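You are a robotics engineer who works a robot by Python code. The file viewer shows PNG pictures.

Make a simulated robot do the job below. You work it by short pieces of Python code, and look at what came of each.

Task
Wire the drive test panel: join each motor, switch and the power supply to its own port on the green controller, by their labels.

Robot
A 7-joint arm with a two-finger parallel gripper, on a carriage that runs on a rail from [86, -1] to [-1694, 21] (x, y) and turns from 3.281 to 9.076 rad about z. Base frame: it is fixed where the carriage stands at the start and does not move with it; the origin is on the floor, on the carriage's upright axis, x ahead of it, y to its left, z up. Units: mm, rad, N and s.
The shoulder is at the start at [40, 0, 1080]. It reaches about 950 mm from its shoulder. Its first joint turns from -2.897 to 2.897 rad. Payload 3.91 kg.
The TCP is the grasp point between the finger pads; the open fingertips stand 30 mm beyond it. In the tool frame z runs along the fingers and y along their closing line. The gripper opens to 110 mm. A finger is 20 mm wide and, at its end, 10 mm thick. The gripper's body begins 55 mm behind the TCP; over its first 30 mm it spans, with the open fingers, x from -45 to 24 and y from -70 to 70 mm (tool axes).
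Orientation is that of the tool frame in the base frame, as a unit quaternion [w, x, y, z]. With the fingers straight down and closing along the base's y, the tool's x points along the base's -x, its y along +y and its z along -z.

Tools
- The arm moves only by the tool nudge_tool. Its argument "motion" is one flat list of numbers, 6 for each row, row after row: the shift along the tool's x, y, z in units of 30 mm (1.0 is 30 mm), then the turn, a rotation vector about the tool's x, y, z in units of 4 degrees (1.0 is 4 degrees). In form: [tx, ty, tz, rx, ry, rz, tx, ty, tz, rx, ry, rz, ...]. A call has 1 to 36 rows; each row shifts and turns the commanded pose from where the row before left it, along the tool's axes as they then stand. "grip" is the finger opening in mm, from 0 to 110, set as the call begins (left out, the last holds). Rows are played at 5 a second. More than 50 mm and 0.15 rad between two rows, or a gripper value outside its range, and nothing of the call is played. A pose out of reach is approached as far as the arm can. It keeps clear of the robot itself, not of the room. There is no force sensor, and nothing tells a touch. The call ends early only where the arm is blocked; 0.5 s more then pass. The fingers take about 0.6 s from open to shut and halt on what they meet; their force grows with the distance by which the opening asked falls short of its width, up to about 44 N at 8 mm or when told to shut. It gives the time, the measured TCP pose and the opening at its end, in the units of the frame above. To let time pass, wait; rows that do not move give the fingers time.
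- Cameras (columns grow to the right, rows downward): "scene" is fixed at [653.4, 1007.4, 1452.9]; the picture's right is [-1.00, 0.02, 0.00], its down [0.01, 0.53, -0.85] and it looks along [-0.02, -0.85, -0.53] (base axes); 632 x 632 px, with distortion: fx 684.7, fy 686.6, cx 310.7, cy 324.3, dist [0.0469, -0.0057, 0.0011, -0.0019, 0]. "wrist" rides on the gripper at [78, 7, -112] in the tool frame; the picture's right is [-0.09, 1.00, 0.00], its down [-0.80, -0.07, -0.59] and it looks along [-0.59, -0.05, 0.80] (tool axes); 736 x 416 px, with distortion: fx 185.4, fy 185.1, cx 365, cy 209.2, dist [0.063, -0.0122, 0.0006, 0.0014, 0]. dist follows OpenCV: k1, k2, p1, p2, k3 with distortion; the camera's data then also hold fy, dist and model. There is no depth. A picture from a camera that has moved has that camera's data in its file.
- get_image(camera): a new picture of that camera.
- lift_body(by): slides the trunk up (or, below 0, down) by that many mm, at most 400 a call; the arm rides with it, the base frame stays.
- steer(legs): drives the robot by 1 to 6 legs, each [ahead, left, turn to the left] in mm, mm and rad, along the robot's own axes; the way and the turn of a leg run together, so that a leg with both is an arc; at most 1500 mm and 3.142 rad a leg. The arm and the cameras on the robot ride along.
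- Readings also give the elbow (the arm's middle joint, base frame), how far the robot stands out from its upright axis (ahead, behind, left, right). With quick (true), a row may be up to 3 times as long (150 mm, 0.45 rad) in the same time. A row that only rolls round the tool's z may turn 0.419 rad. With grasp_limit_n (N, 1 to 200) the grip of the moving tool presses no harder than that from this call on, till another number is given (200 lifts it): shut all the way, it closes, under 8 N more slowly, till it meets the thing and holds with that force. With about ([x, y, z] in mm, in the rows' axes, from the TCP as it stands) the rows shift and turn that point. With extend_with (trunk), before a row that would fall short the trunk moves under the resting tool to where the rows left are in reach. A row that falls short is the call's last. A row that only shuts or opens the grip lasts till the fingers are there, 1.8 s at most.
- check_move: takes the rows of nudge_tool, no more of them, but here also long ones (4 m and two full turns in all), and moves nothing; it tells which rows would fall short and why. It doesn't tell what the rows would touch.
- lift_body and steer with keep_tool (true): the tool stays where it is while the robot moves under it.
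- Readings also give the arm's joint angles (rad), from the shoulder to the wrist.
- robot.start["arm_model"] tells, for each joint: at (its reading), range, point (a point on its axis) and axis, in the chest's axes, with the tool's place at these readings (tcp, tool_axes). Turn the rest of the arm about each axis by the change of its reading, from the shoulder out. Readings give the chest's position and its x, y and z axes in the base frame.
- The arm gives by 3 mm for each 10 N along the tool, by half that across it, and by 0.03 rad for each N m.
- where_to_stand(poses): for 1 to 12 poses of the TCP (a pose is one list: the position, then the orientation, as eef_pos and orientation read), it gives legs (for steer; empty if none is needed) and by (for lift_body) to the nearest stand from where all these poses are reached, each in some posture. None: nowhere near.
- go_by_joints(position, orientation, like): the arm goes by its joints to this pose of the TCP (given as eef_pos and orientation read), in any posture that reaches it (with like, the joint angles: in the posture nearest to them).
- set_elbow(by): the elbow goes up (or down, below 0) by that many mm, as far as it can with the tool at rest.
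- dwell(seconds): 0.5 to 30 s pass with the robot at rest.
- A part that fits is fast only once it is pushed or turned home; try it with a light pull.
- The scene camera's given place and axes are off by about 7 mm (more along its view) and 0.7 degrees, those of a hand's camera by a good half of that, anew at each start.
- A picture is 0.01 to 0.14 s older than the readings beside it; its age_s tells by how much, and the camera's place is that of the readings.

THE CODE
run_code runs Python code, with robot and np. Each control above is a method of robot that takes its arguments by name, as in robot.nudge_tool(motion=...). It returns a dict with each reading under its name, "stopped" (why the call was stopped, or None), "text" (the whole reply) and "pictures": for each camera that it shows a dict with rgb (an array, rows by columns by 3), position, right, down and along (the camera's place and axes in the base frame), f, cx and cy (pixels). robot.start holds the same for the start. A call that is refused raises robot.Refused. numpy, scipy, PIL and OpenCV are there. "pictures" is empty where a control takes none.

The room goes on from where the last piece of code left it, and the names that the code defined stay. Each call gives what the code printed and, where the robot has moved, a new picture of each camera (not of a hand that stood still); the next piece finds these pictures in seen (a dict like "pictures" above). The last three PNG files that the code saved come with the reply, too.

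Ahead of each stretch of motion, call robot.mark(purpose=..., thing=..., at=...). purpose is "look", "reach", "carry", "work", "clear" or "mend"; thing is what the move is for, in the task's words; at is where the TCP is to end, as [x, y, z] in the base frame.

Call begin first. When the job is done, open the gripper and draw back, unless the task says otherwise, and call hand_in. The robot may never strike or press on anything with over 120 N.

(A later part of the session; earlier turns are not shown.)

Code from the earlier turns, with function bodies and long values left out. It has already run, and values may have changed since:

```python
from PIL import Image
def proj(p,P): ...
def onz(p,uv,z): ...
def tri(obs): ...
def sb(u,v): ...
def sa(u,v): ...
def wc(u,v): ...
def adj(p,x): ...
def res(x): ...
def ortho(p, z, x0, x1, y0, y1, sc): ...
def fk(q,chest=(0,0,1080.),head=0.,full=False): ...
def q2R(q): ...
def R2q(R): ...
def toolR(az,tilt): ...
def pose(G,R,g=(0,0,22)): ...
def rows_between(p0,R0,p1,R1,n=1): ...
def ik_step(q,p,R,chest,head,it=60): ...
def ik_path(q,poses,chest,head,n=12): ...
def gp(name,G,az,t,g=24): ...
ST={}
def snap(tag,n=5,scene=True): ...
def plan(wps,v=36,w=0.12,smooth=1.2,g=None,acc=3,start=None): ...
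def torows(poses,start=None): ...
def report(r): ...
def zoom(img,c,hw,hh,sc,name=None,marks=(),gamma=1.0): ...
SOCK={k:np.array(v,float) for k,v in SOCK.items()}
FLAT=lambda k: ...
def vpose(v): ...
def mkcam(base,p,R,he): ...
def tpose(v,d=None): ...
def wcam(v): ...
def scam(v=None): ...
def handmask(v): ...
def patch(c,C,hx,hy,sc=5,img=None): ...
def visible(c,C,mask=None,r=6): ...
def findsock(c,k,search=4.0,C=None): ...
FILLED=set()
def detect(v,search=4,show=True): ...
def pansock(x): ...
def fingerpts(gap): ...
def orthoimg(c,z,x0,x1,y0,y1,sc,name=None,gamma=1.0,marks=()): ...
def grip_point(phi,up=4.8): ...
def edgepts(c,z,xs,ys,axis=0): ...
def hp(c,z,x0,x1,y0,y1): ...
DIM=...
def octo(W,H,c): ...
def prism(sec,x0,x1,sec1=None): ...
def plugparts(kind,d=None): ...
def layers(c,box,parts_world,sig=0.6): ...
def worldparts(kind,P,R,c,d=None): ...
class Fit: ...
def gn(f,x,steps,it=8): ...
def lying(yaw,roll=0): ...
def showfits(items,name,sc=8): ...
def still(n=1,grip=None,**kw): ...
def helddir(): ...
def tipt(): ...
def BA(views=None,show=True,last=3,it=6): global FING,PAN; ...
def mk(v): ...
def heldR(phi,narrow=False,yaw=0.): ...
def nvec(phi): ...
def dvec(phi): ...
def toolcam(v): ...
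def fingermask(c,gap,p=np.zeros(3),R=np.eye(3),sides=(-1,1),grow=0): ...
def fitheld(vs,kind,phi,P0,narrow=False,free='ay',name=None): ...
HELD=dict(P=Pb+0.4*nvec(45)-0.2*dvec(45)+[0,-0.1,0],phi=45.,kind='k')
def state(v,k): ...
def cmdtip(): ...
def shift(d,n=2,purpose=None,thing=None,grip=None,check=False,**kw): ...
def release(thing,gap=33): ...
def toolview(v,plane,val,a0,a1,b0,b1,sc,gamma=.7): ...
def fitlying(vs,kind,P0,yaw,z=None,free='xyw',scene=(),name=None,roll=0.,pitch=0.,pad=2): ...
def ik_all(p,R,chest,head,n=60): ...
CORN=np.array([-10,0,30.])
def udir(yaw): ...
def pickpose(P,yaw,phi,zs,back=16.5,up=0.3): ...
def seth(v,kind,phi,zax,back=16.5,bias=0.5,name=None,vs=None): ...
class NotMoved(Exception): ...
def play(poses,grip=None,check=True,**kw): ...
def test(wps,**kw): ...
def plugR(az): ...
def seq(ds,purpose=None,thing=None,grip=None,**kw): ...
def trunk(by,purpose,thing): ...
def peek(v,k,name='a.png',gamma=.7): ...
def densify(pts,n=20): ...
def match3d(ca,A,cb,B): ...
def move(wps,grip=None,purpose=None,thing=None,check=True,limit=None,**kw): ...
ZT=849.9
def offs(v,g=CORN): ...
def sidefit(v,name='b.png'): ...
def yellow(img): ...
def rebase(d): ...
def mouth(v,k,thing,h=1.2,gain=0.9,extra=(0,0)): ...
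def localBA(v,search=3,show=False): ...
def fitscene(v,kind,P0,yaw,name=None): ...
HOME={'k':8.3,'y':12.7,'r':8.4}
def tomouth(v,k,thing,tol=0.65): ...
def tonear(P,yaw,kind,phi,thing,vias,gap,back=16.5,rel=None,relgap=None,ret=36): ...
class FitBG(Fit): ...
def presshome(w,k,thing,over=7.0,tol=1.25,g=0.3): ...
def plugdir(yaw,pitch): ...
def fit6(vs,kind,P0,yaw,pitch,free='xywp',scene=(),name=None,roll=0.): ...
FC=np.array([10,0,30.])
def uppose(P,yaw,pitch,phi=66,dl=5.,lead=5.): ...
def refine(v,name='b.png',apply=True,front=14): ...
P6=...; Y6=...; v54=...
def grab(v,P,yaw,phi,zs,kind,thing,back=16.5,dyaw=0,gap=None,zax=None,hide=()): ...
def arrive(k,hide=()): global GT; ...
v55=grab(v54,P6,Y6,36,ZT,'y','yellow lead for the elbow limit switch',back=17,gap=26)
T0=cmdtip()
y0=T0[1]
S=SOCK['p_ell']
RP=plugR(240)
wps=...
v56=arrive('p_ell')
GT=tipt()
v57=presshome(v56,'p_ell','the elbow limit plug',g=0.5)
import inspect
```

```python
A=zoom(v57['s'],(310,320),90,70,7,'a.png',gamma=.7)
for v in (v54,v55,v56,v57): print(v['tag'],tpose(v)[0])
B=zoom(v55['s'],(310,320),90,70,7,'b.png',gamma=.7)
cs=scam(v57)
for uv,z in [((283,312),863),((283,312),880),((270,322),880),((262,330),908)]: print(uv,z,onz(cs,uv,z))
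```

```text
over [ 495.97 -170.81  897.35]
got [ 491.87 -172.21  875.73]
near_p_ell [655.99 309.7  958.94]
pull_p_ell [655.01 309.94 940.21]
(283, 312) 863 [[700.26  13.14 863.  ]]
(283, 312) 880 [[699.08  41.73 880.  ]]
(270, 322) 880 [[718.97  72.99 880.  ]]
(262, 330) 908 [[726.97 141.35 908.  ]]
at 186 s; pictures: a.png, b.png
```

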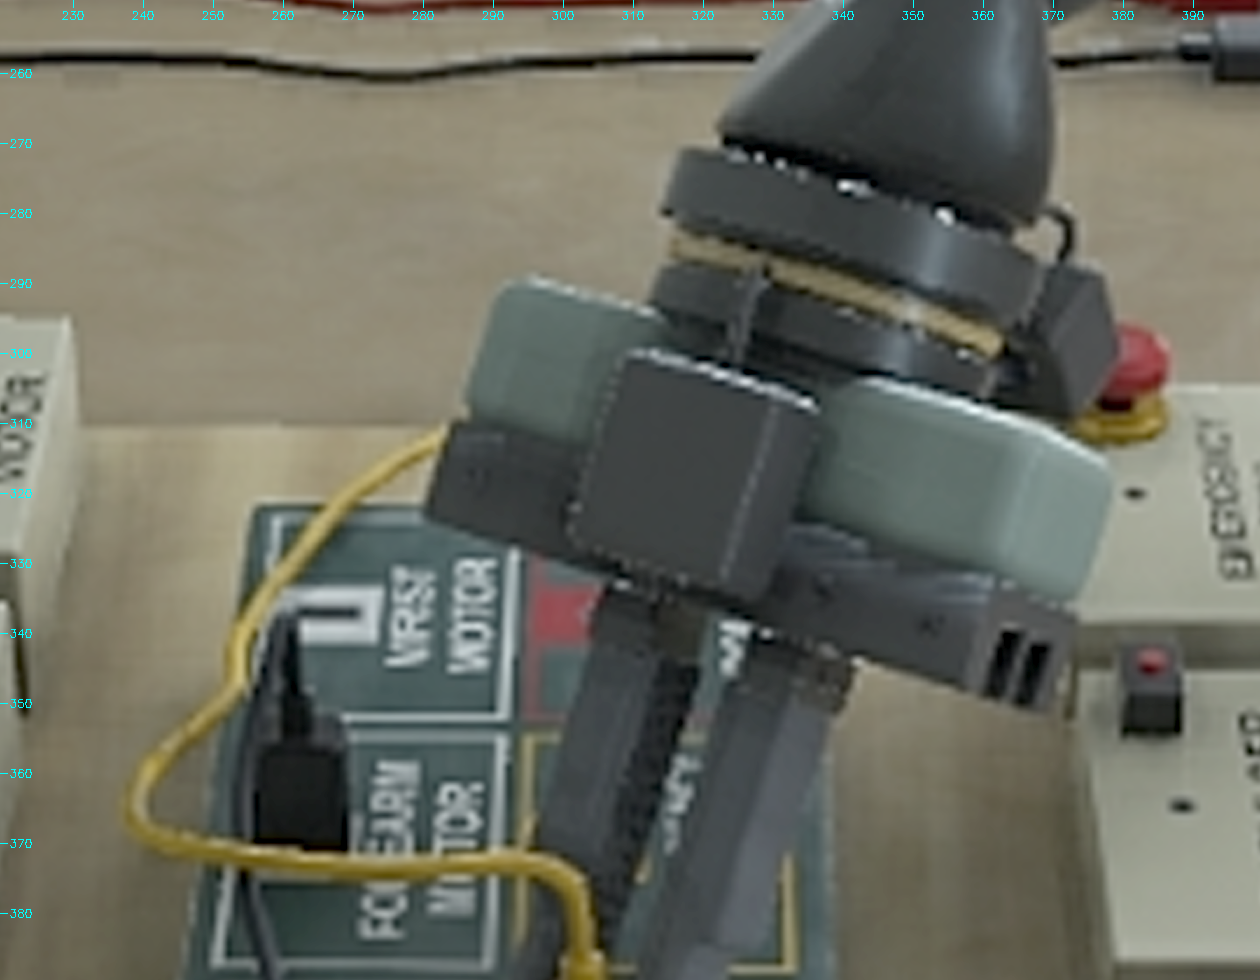

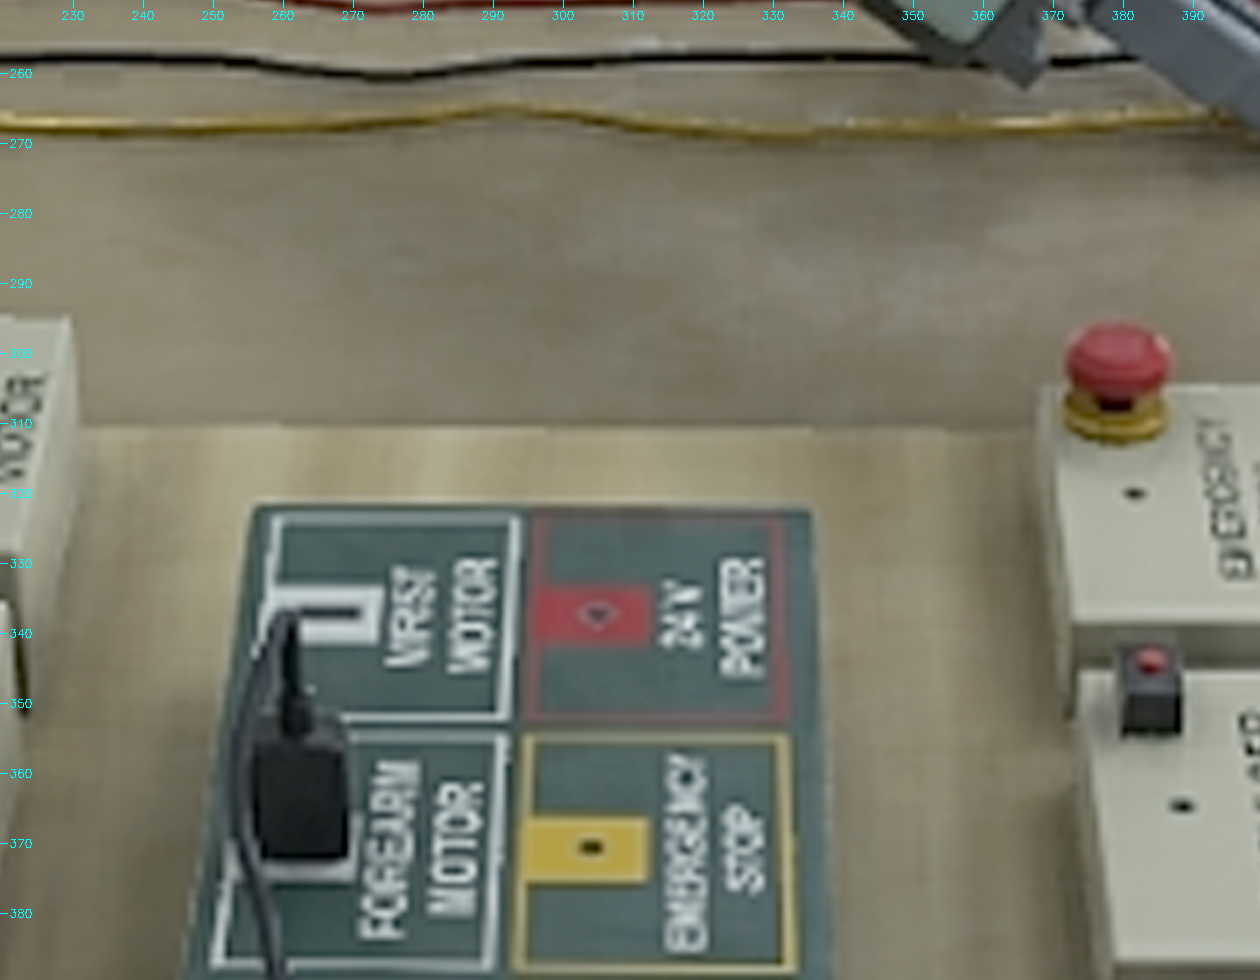

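```python
G0=ST['p']+ST['R']@CORN; z=ST['R'][:,2]
wps=[(G0-38*z+[0,0,4],ST['R'],14),(np.array([640,205,1000.]),toolR(240,-15)),(np.array([662,100,990.]),toolR(238,15)),(np.array([672,35,960.]),toolR(236,33))]
print(test(wps,g=CORN,v=42,w=0.135))
release('yellow plug in the ELBOW LIMIT port',26)
move(wps,g=CORN,v=42,w=0.135,purpose='reach',thing='free yellow plug of the elbow limit lead')
v58=snap('over'); localBA(v58)
zoom(v58['s'],(310,300),90,70,7,'a.png',gamma=.7)
Image.fromarray(v58['w']['rgb']).resize((1472,832),Image.BICUBIC).save('b.png')
```

```text
every row is in reach
t 186.3 tcp [652.8, 308.8, 941.4] err [-2.3  -1.77 -1.33] rot err [-0.05 -0.41  0.23] gap 25.8 q [0.684, 0.553, 0.543, 1.819, 0.326, 0.349, -0.977] elbow [347.9, 32.7, 1315.5] chest [89.8, -1.3, 1005.4] 
t 189.8 tcp [674.3, 39.8, 989.8] err [-2.15 -1.79 -0.81] rot err [-0.07 -0.27  0.04] gap 25.8 q [0.497, 0.717, 0.072, 1.253, -0.442, 1.604, -0.693] elbow [397.7, 62.1, 1265.6] chest [89.8, -1.2, 1005.3] 
  view over 3 corr [ 0.39  0.75 -0.4 ] [-0.08 -0.04 -0.12] outliers []
at 190 s; pictures: scene, wrist, a.png, b.png
```

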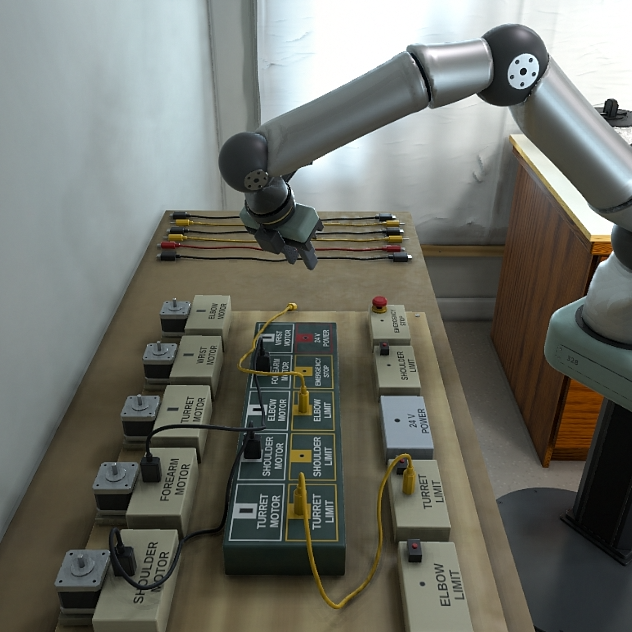

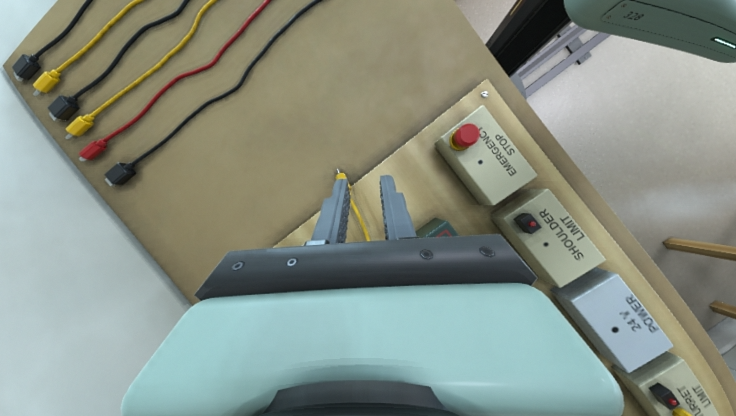

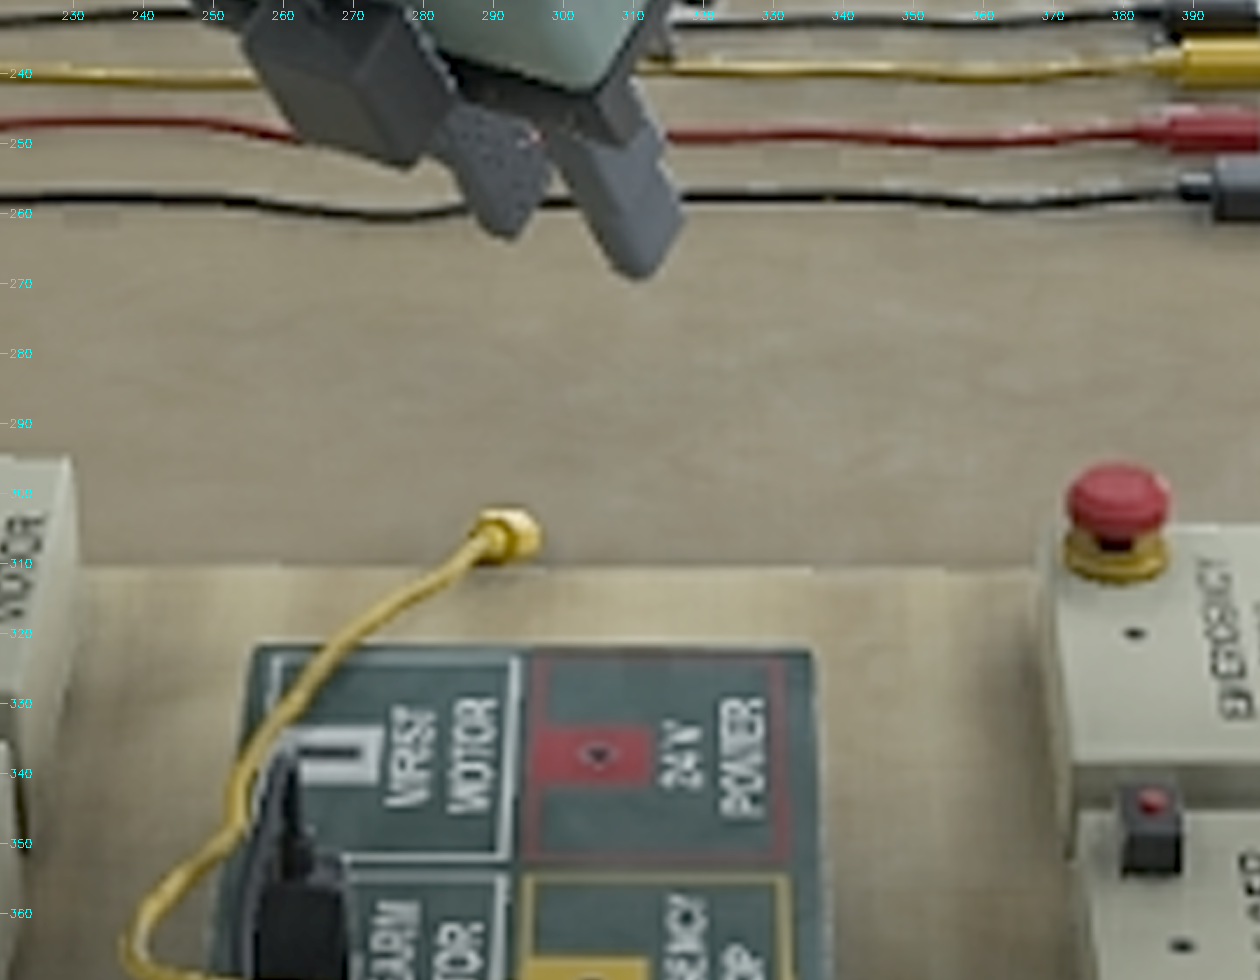

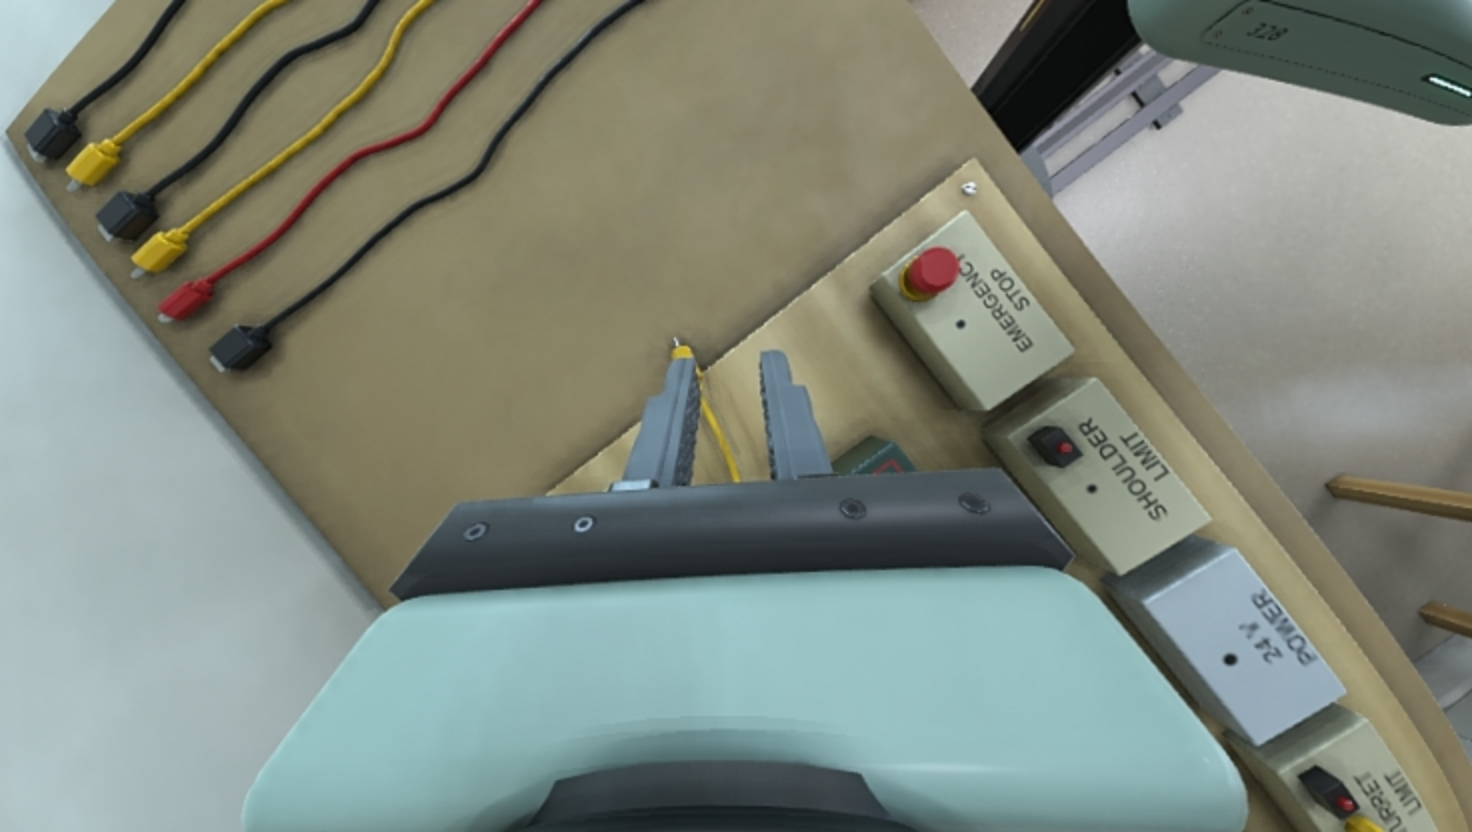

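```python
cw=wcam(v58); cs=scam(v58)
zoom(v58['w']['rgb'],(350,195),40,40,12,'b.png',gamma=.8)
print(onz(cw,(338,169.5),851.5), onz(cw,(340.5,174),858))
print(tri([(cw,(349.5,186)),(cs,(288,307))]))
print(plugdir(255,20))
P,yaw,pitch=fit6([v58],'y',[684,-15,857],255,18,free='xyzwp',scene=[v58],name='a.png')[:3]
print(P,yaw,pitch)
```

```text
[[681.25 -25.21 851.5 ]] [[682.02 -16.43 858.  ]]
(array([686.87,   6.32, 868.42]), [5.013194456189878, 5.013194456189886])
[-0.24 -0.91 -0.34]
front [683.97 -15.11 856.79] yaw 258.1 pitch 28.7 roll 0.0 rms 1.16
[683.97 -15.11 856.79] 258.0524060967439 28.705320342027782
at 190 s; pictures: b.png, a.png
```

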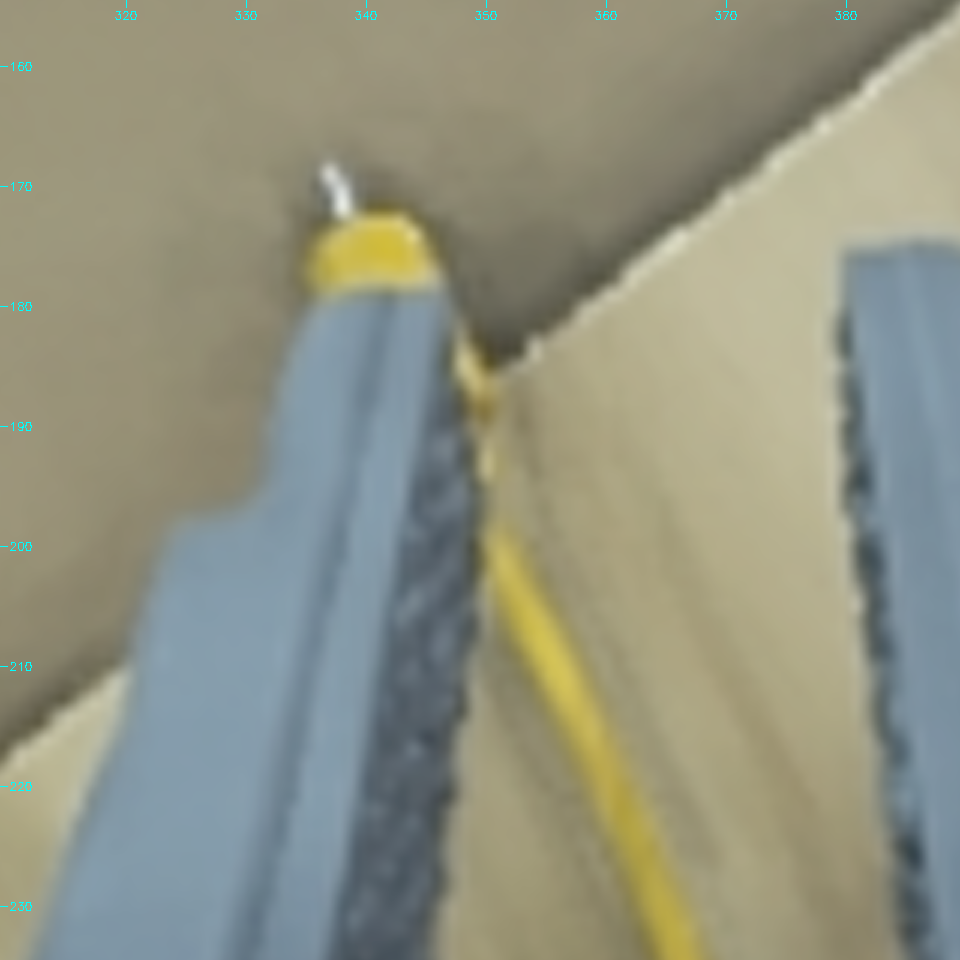

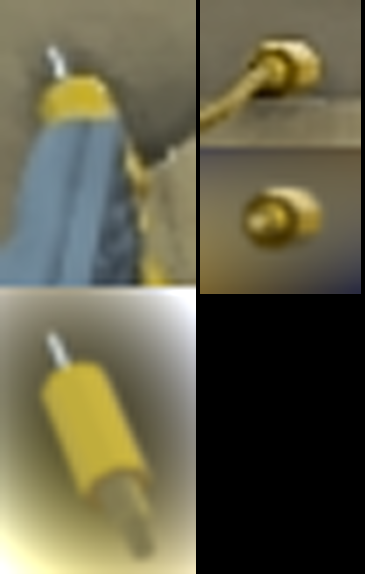

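```python
def downpose(P,yaw,pitch,phi=36,back=17,low=6.4,dyaw=0):
    d=plugdir(yaw,pitch); n=np.cross(np.cross(d,[0,0,1.]),d); n/=np.linalg.norm(n)
    return np.array(P,float)-back*d-low*n, toolR(yaw+dyaw,90-phi-pitch)
P=np.array([684,-15.1,857.2]); yaw=257; pitch=26.5
C,R=downpose(P,yaw,pitch); print(C)
S=SOCK['d_ell']
wps=[(C-26*R[:,2],R,20)]
print(test(wps+[(C,R)],g=CORN))
move(wps,g=CORN,v=30,purpose='reach',thing='free yellow plug of the elbow limit lead')
v59=snap('over'); localBA(v59)
P,yaw,pitch=fit6([v59,v58],'y',P,yaw,pitch,free='xyzwp',scene=[v58],name='a.png')[:3]
zoom(v59['w']['rgb'],(363,190),50,50,9,'b.png',gamma=.8)
```

```text
[688.06   2.51 859.06]
every row is in reach
t 192.0 tcp [689.9, 16.1, 912.6] err [-1.99 -2.96 -0.75] rot err [ 0.08 -0.04  0.22] gap 25.8 q [0.565, 0.717, 0.117, 1.461, -0.555, 1.218, -0.92] elbow [399.1, 46.2, 1268.6] chest [89.7, -1.3, 1005.3] 
  view over 1 corr [ 0.28 -0.1  -0.3 ] [-0.01 -0.02 -0.  ] outliers []
front [684.67 -15.29 856.97] yaw 259.7 pitch 28.4 roll 0.0 rms 0.94
at 192 s; pictures: scene, wrist, a.png, b.png
```

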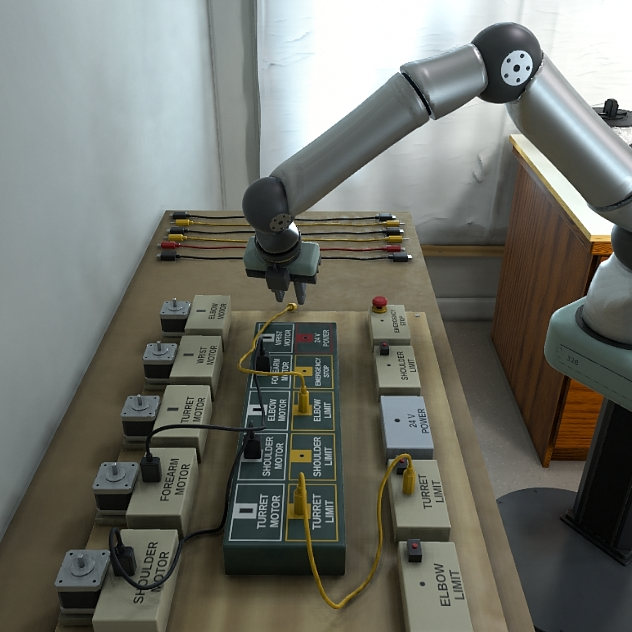

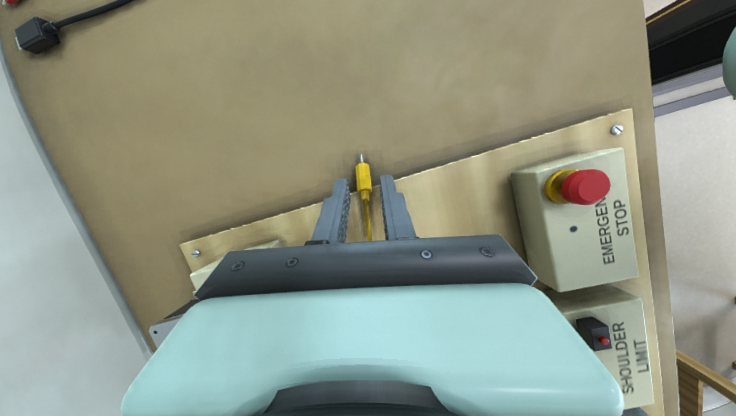

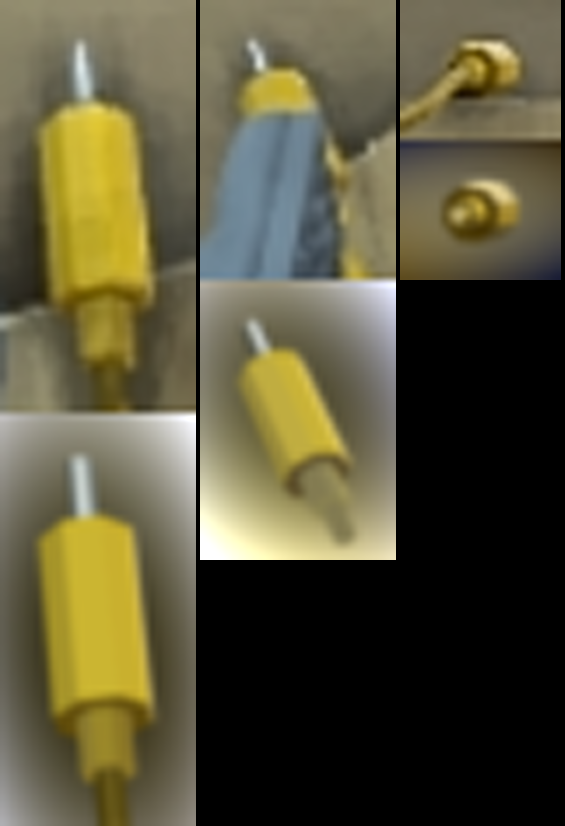

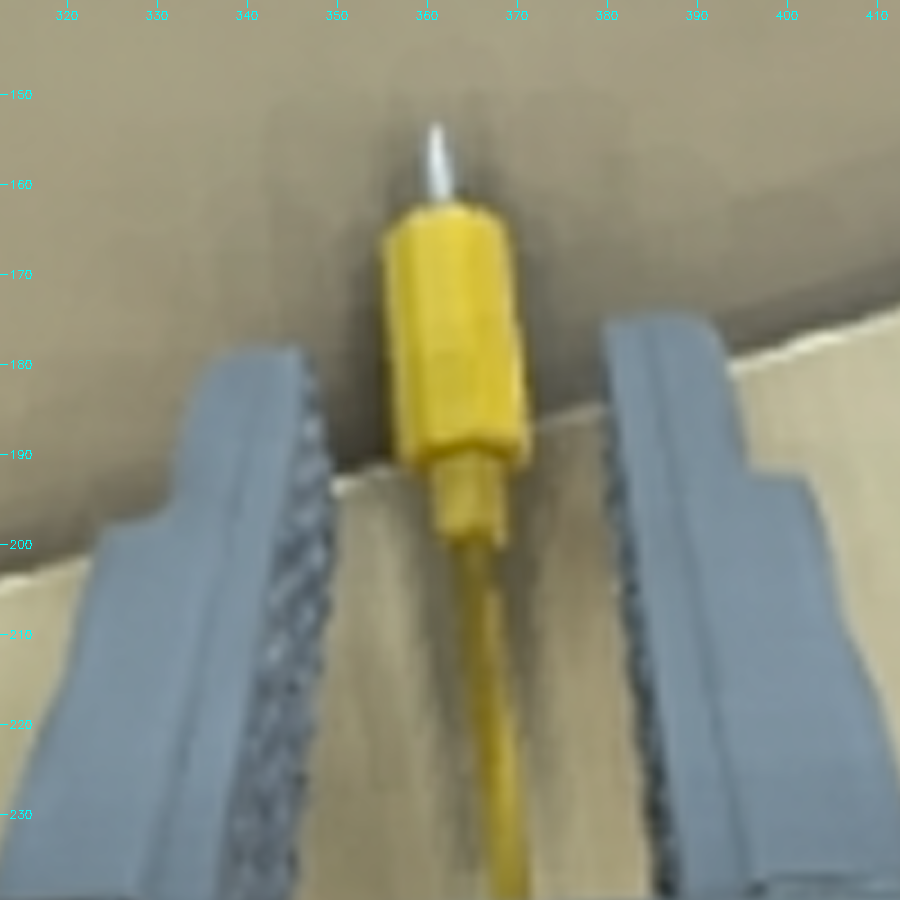

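```python
cw=wcam(v59); print(onz(cw,[(320,201.5),(350,194),(379,186),(395,180.5)],861))
pitch=28.0; yaw=259.3
C,R=downpose(P,yaw,pitch,back=16.5,low=6.0); print(C, C+23*R[:,1], C-23*R[:,1])
edge=np.interp(C[0]-23,*onz(cw,[(395,180.5),(379,186),(350,194),(320,201.5)],861)[:,:2].T)
ymax=max((C+23*R[:,1])[1],(C-23*R[:,1])[1]); print(edge,ymax)
assert ymax<edge-0.3 or C[2]>861.3
o=offs(v59)
move([(C+o*0.5,R)],g=CORN,v=11,purpose='reach',thing='free yellow plug of the elbow limit lead')
still(1,0)
v60=snap('got'); localBA(v60)
p,Rm=tpose(v60)
HELD.update(kind='y',phi=36.0,narrow=False)
Pt=Rm.T@(P-p); print('expected in tool',Pt)
Pw,q,_=fitheld([v60],'y',36.0,np.array([Pt[0],0.2,Pt[2]]),free='ay',name='a.png'); print(Pw,q,(Pw-CORN)@nvec(36))
HELD['P']=Pw
zoom(v60['w']['rgb'],(363,190),50,50,9,'b.png',gamma=.8)
```

```text
[[735.7    5.38 861.  ]
 [704.18   7.23 861.  ]
 [674.24   8.31 861.  ]
 [657.86   7.9  861.  ]]
[687.89   1.8  859.42] [665.29   6.07 859.42] [710.49  -2.47 859.42]
8.07701625828327 6.066703587812598
t 193.0 tcp [689.6, 8.4, 893.6] err [0.12 1.66 1.97] rot err [ 0.03 -0.36 -0.21] gap 25.7 q [0.609, 0.724, 0.15, 1.508, -0.583, 1.147, -0.925] elbow [401.2, 36.0, 1267.0] chest [89.7, -0.8, 1006.6] 
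t 193.6 tcp [688.1, 6.0, 890.6] err [-1.38 -0.74 -1.03] rot err [ 0.04 -0.2  -0.25] gap 11.9 q [0.613, 0.724, 0.148, 1.515, -0.585, 1.14, -0.925] elbow [401.2, 36.0, 1267.0] chest [89.8, -0.8, 1006.3] 
  view got 1 corr [-0.43 -0.03  0.39] [0.01 0.03 0.02] outliers []
expected in tool [ 4.55 -1.39 39.75]
[ 6.92 -0.1  43.01] {'a': np.float64(4.04), 'y': np.float64(-0.3)} 6.040627585171165
at 194 s; pictures: scene, wrist, a.png, b.png
```

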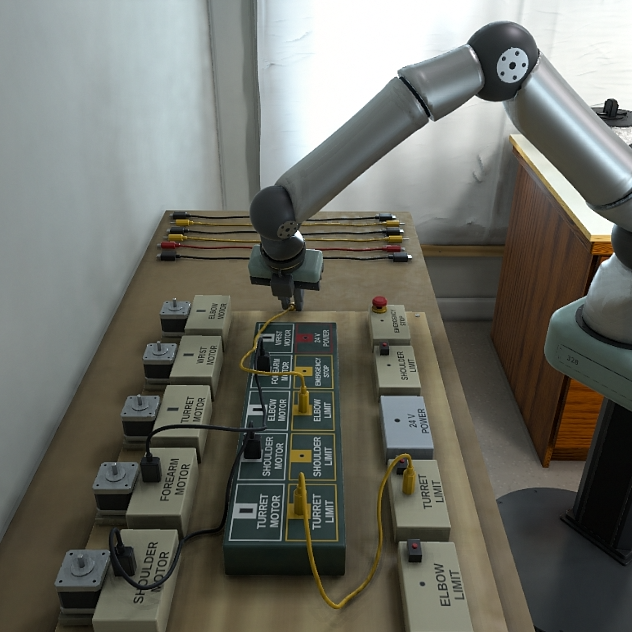

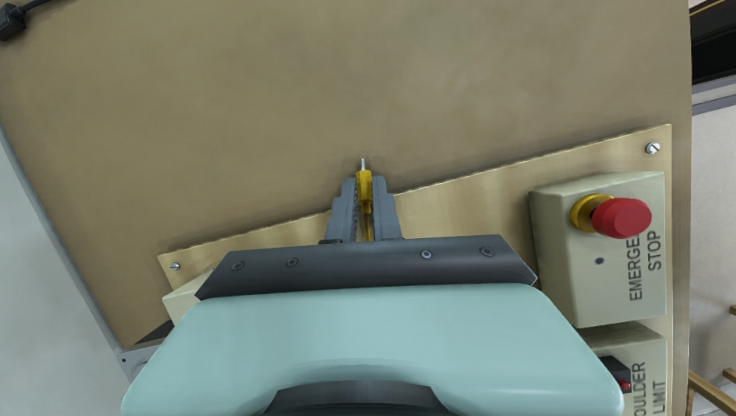

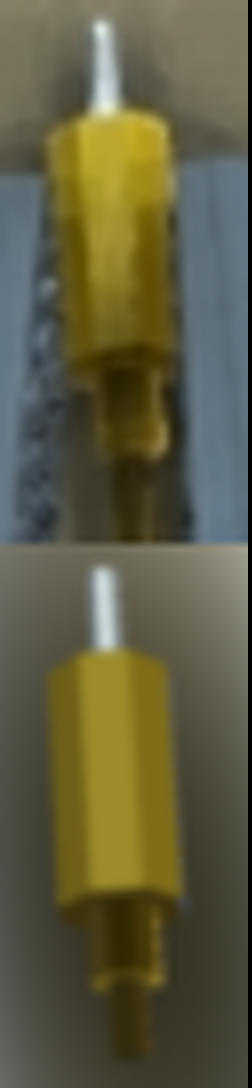

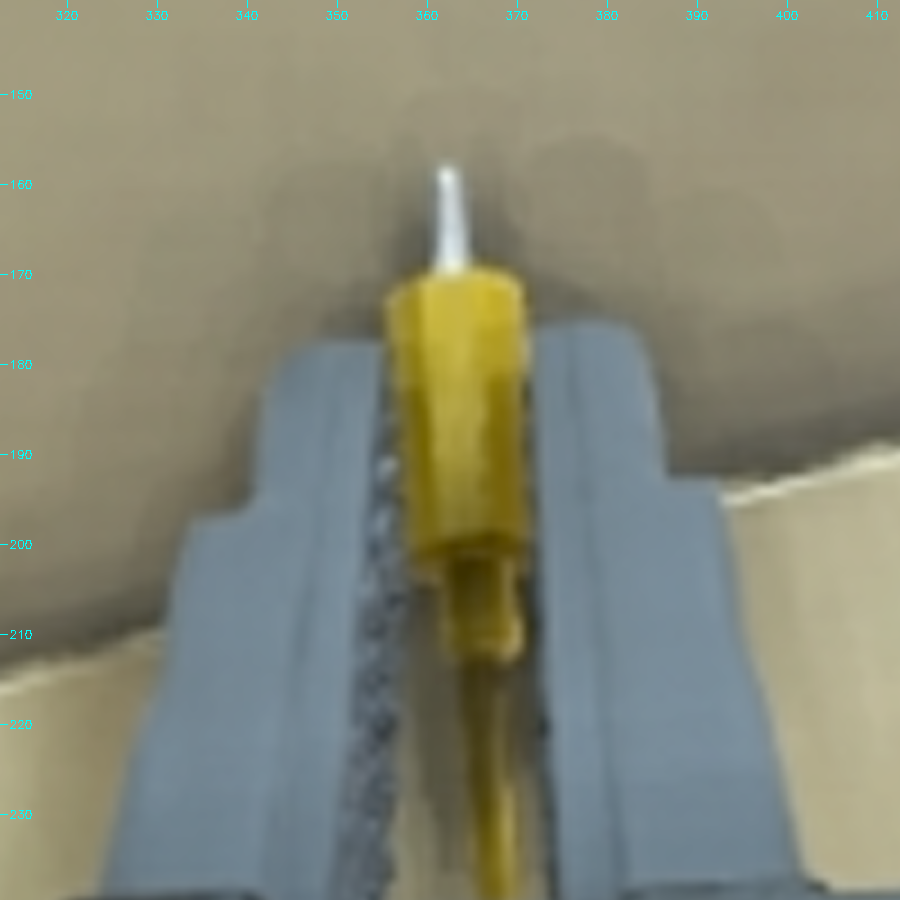

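```python
GT=tipt(); T0=cmdtip(); S=SOCK['d_ell']; RP=plugR(180); print(T0)
wps=[(T0+[0,6,55],toolR(258,24),24),((681,62,1005),toolR(250,2)),((668,155,1140),toolR(236,-24)),((632,290,1205),toolR(215,-36)),((582,475,1125),toolR(192,-36)),(S+[3,-10,110],toolR(182,-36)),(S+[0,0,40],RP),(S+[0,0,9],RP,12)]
print(test(wps,v=42,w=0.135))
move(wps,v=42,w=0.135,purpose='carry',thing='yellow plug to the ELBOW LIMIT switch')
v61=arrive('d_ell')
```

```text
[682.74 -29.45 849.76]
every row is in reach
t 199.9 tcp [527.1, 571.7, 949.7] err [-1.36 -0.74 -1.88] rot err [-0.18 -0.11 -0.18] gap 11.8 q [-0.319, 0.763, 0.234, 1.33, -0.922, 0.969, 1.614] elbow [281.3, 264.9, 1257.4] chest [90.0, -0.8, 1006.1] 
  view near_d_ell 3 corr [-0.15  0.22  0.07] [ 0.08 -0.07  0.04] outliers []
refine h 1.80 delta 7.84 front [ 7.52 -0.92 40.77] cost [218. 194. 168. 144. 120.  87.  54.  32.  16.   3.   1.  12.  30.]
near_d_ell tip-socket [-3.01 -1.04  8.82] lean deg [ 0.24 -0.19] closing line az 89.87 cmd-vision [1.19 0.24 1.62]
at 200 s; pictures: scene, wrist, b.png, a.png
```

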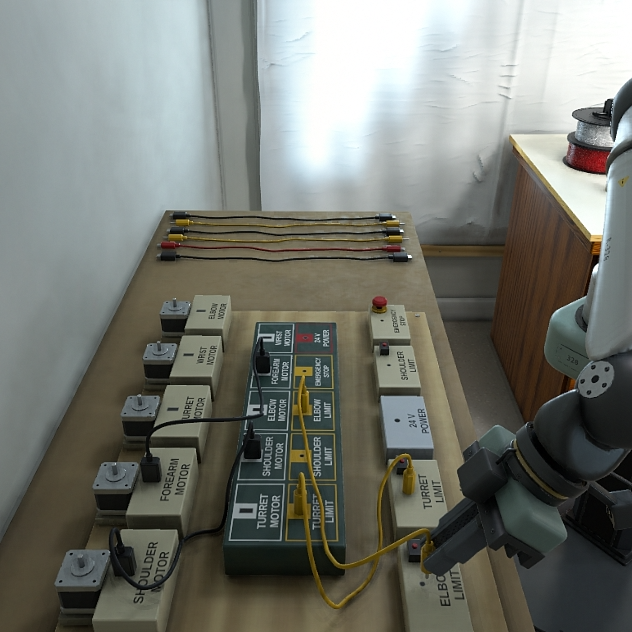

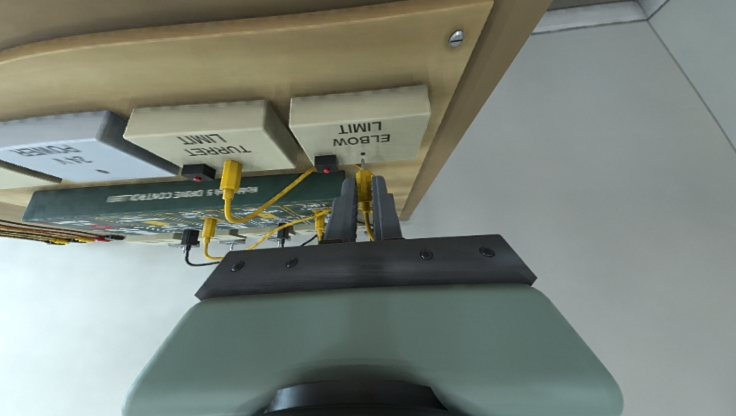

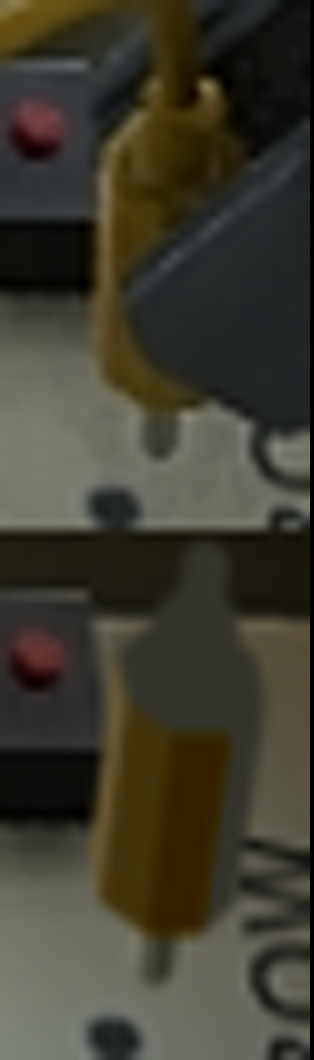

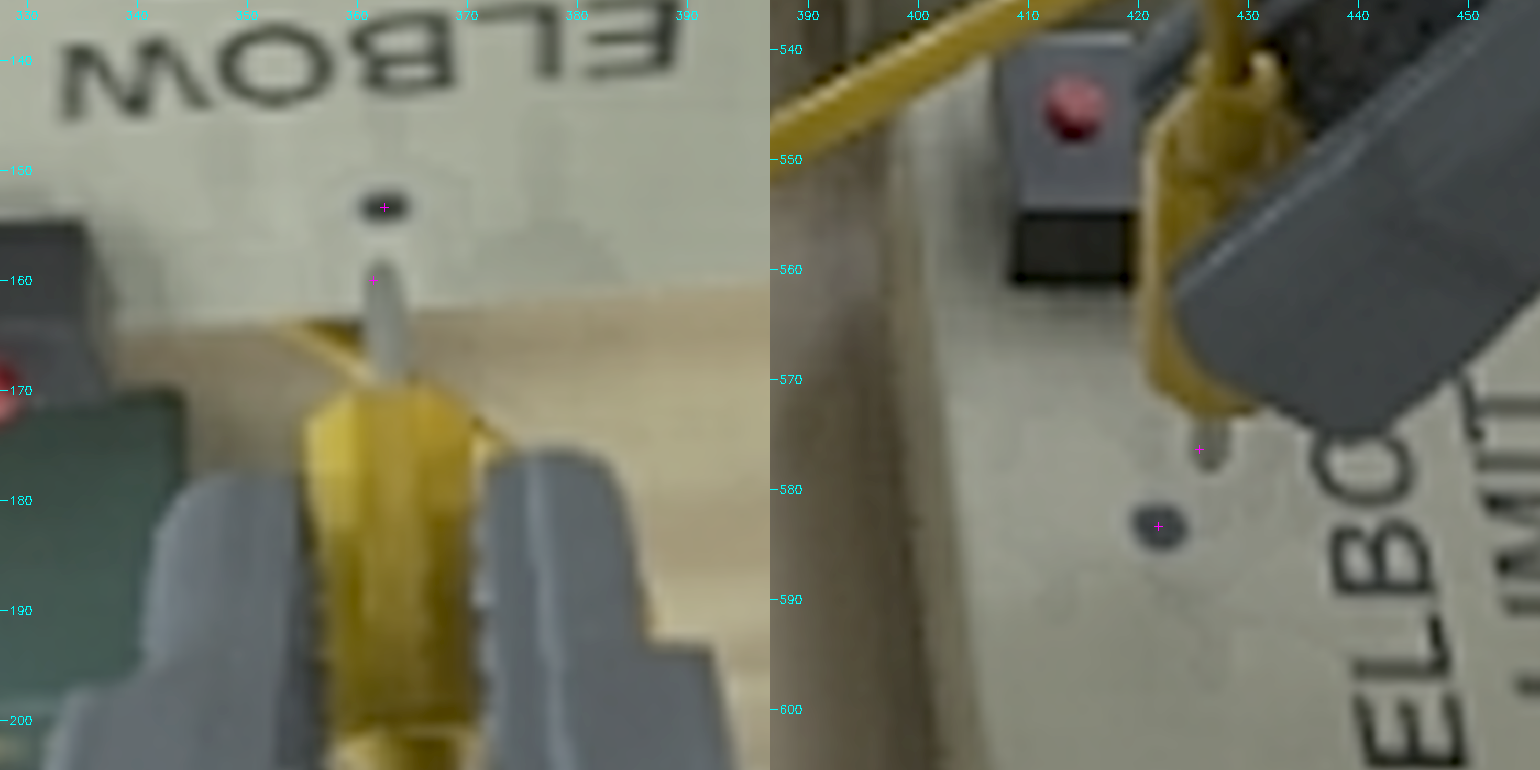

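```python
cw=wcam(v61); cs=scam(v61); p,R=tpose(v61)
print(proj(cs,[p+R@tipt()]),proj(cw,[p+R@tipt()]))
A=zoom(v61['s'],(428,556),28,32,16,None,gamma=.55)
B=zoom(v61['w']['rgb'],(364,187),28,32,16,None,gamma=.7)
Image.fromarray(np.hstack([A,B])).save('a.png')
# model axis in both views for some phi
for ph in (36,38,40):
    tp=tipt(); ax=[p+R@(tp-s*dvec(ph)) for s in (0,13.3,40.7,48.7)]
    print(ph,proj(cs,ax).round(1).tolist(),proj(cw,ax).round(1).tolist())
```

```text
[[425.55 576.36]] [[361.45 160.03]]
36 [[425.5, 576.4], [426.8, 567.1], [429.6, 547.3], [430.4, 541.4]] [[361.4, 160.0], [362.2, 173.2], [363.7, 202.3], [364.2, 211.4]]
38 [[425.5, 576.4], [426.3, 567.1], [428.0, 547.4], [428.5, 541.4]] [[361.4, 160.0], [362.2, 173.4], [363.9, 202.8], [364.4, 211.9]]
40 [[425.5, 576.4], [425.9, 567.1], [426.5, 547.4], [426.7, 541.5]] [[361.4, 160.0], [362.3, 173.7], [364.0, 203.3], [364.5, 212.4]]
at 200 s; pictures: a.png
```

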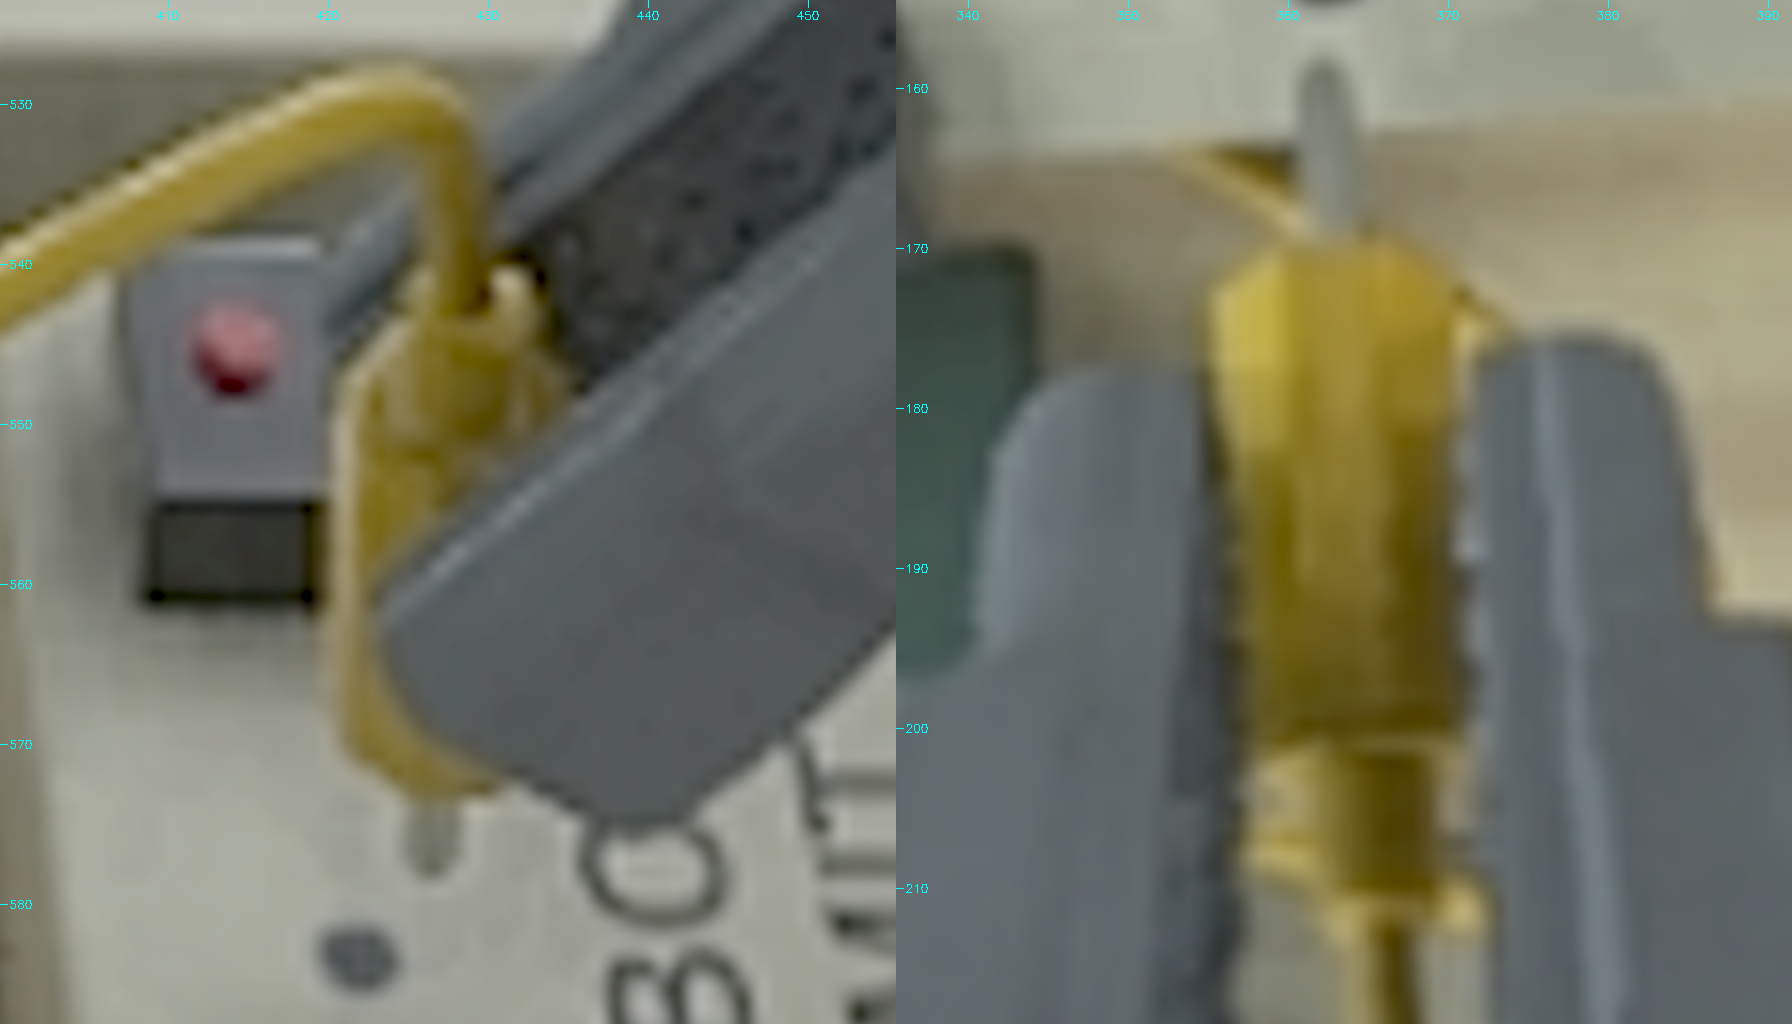

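```python
Xt,e1=tri([(cw,(362.1,158.7)),(cs,(426.4,577.4))]); Xb,e2=tri([(cw,(365.9,212.3)),(cs,(428.5,542.3))])
tt=R.T@(Xt-p); tb=R.T@(Xb-p); d=(tt-tb); print(Xt-SOCK['d_ell'],e1,Xb-SOCK['d_ell'],e2,tt,tb,np.linalg.norm(d),np.degrees(np.arctan2(d[0],d[2])), tipt())
```

```text
[-3.81 -0.38  8.07] [0.05496306705359103, 0.05496306705369244] [-1.24  0.37 57.84] [0.028024768433501584, 0.0280247684335965] [16.43 -0.26 51.66] [-15.06   0.33  13.03] 49.83856720187729 39.19158688962645 [15.34 -0.92 51.53]
at 200 s; pictures: none, as the robot has not moved
```

```python
HELD['phi']=38.8; HELD['P']=np.array([16.35,-0.15,51.5])-13.3*dvec(38.8); GT=tipt(); print(GT)
e=state(v61,'d_ell'); RP=plugR(180); print(RP@helddir())
T=cmdtip()+np.array([-e[0]*0.95,-e[1]*0.9,-(e[2]-1.4)])
move([(T,RP)],v=3,w=0.02,purpose='carry',thing='yellow plug to the ELBOW LIMIT switch')
FILLED.add('d_ell'); v62=snap('mouth_d_ell'); localBA(v62); state(v62,'d_ell'); peek(v62,'d_ell')
```

```text
[16.35 -0.15 51.5 ]
near_d_ell tip-socket [-3.84 -0.27  8.25] lean deg [-2.56 -0.18] closing line az 89.87 cmd-vision [1.19 0.24 1.63]
[-0. -0. -1.]
t 201.2 tcp [527.5, 570.7, 941.9] err [-2.13 -1.98 -1.94] rot err [ 0.15 -0.21 -0.07] gap 11.8 q [-0.347, 0.761, 0.195, 1.368, -0.977, 0.935, 1.684] elbow [276.2, 267.5, 1257.9] chest [89.9, -0.9, 1006.1] 
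  view mouth_d_ell 1 corr [-0.34 -0.33  0.38] [-0.05  0.01 -0.04] outliers []
mouth_d_ell tip-socket [-0.12 -1.52  1.26] lean deg [0.22 0.04] closing line az 89.84 cmd-vision [1.11 1.71 1.79]
at 201 s; pictures: scene, wrist, a.png
```

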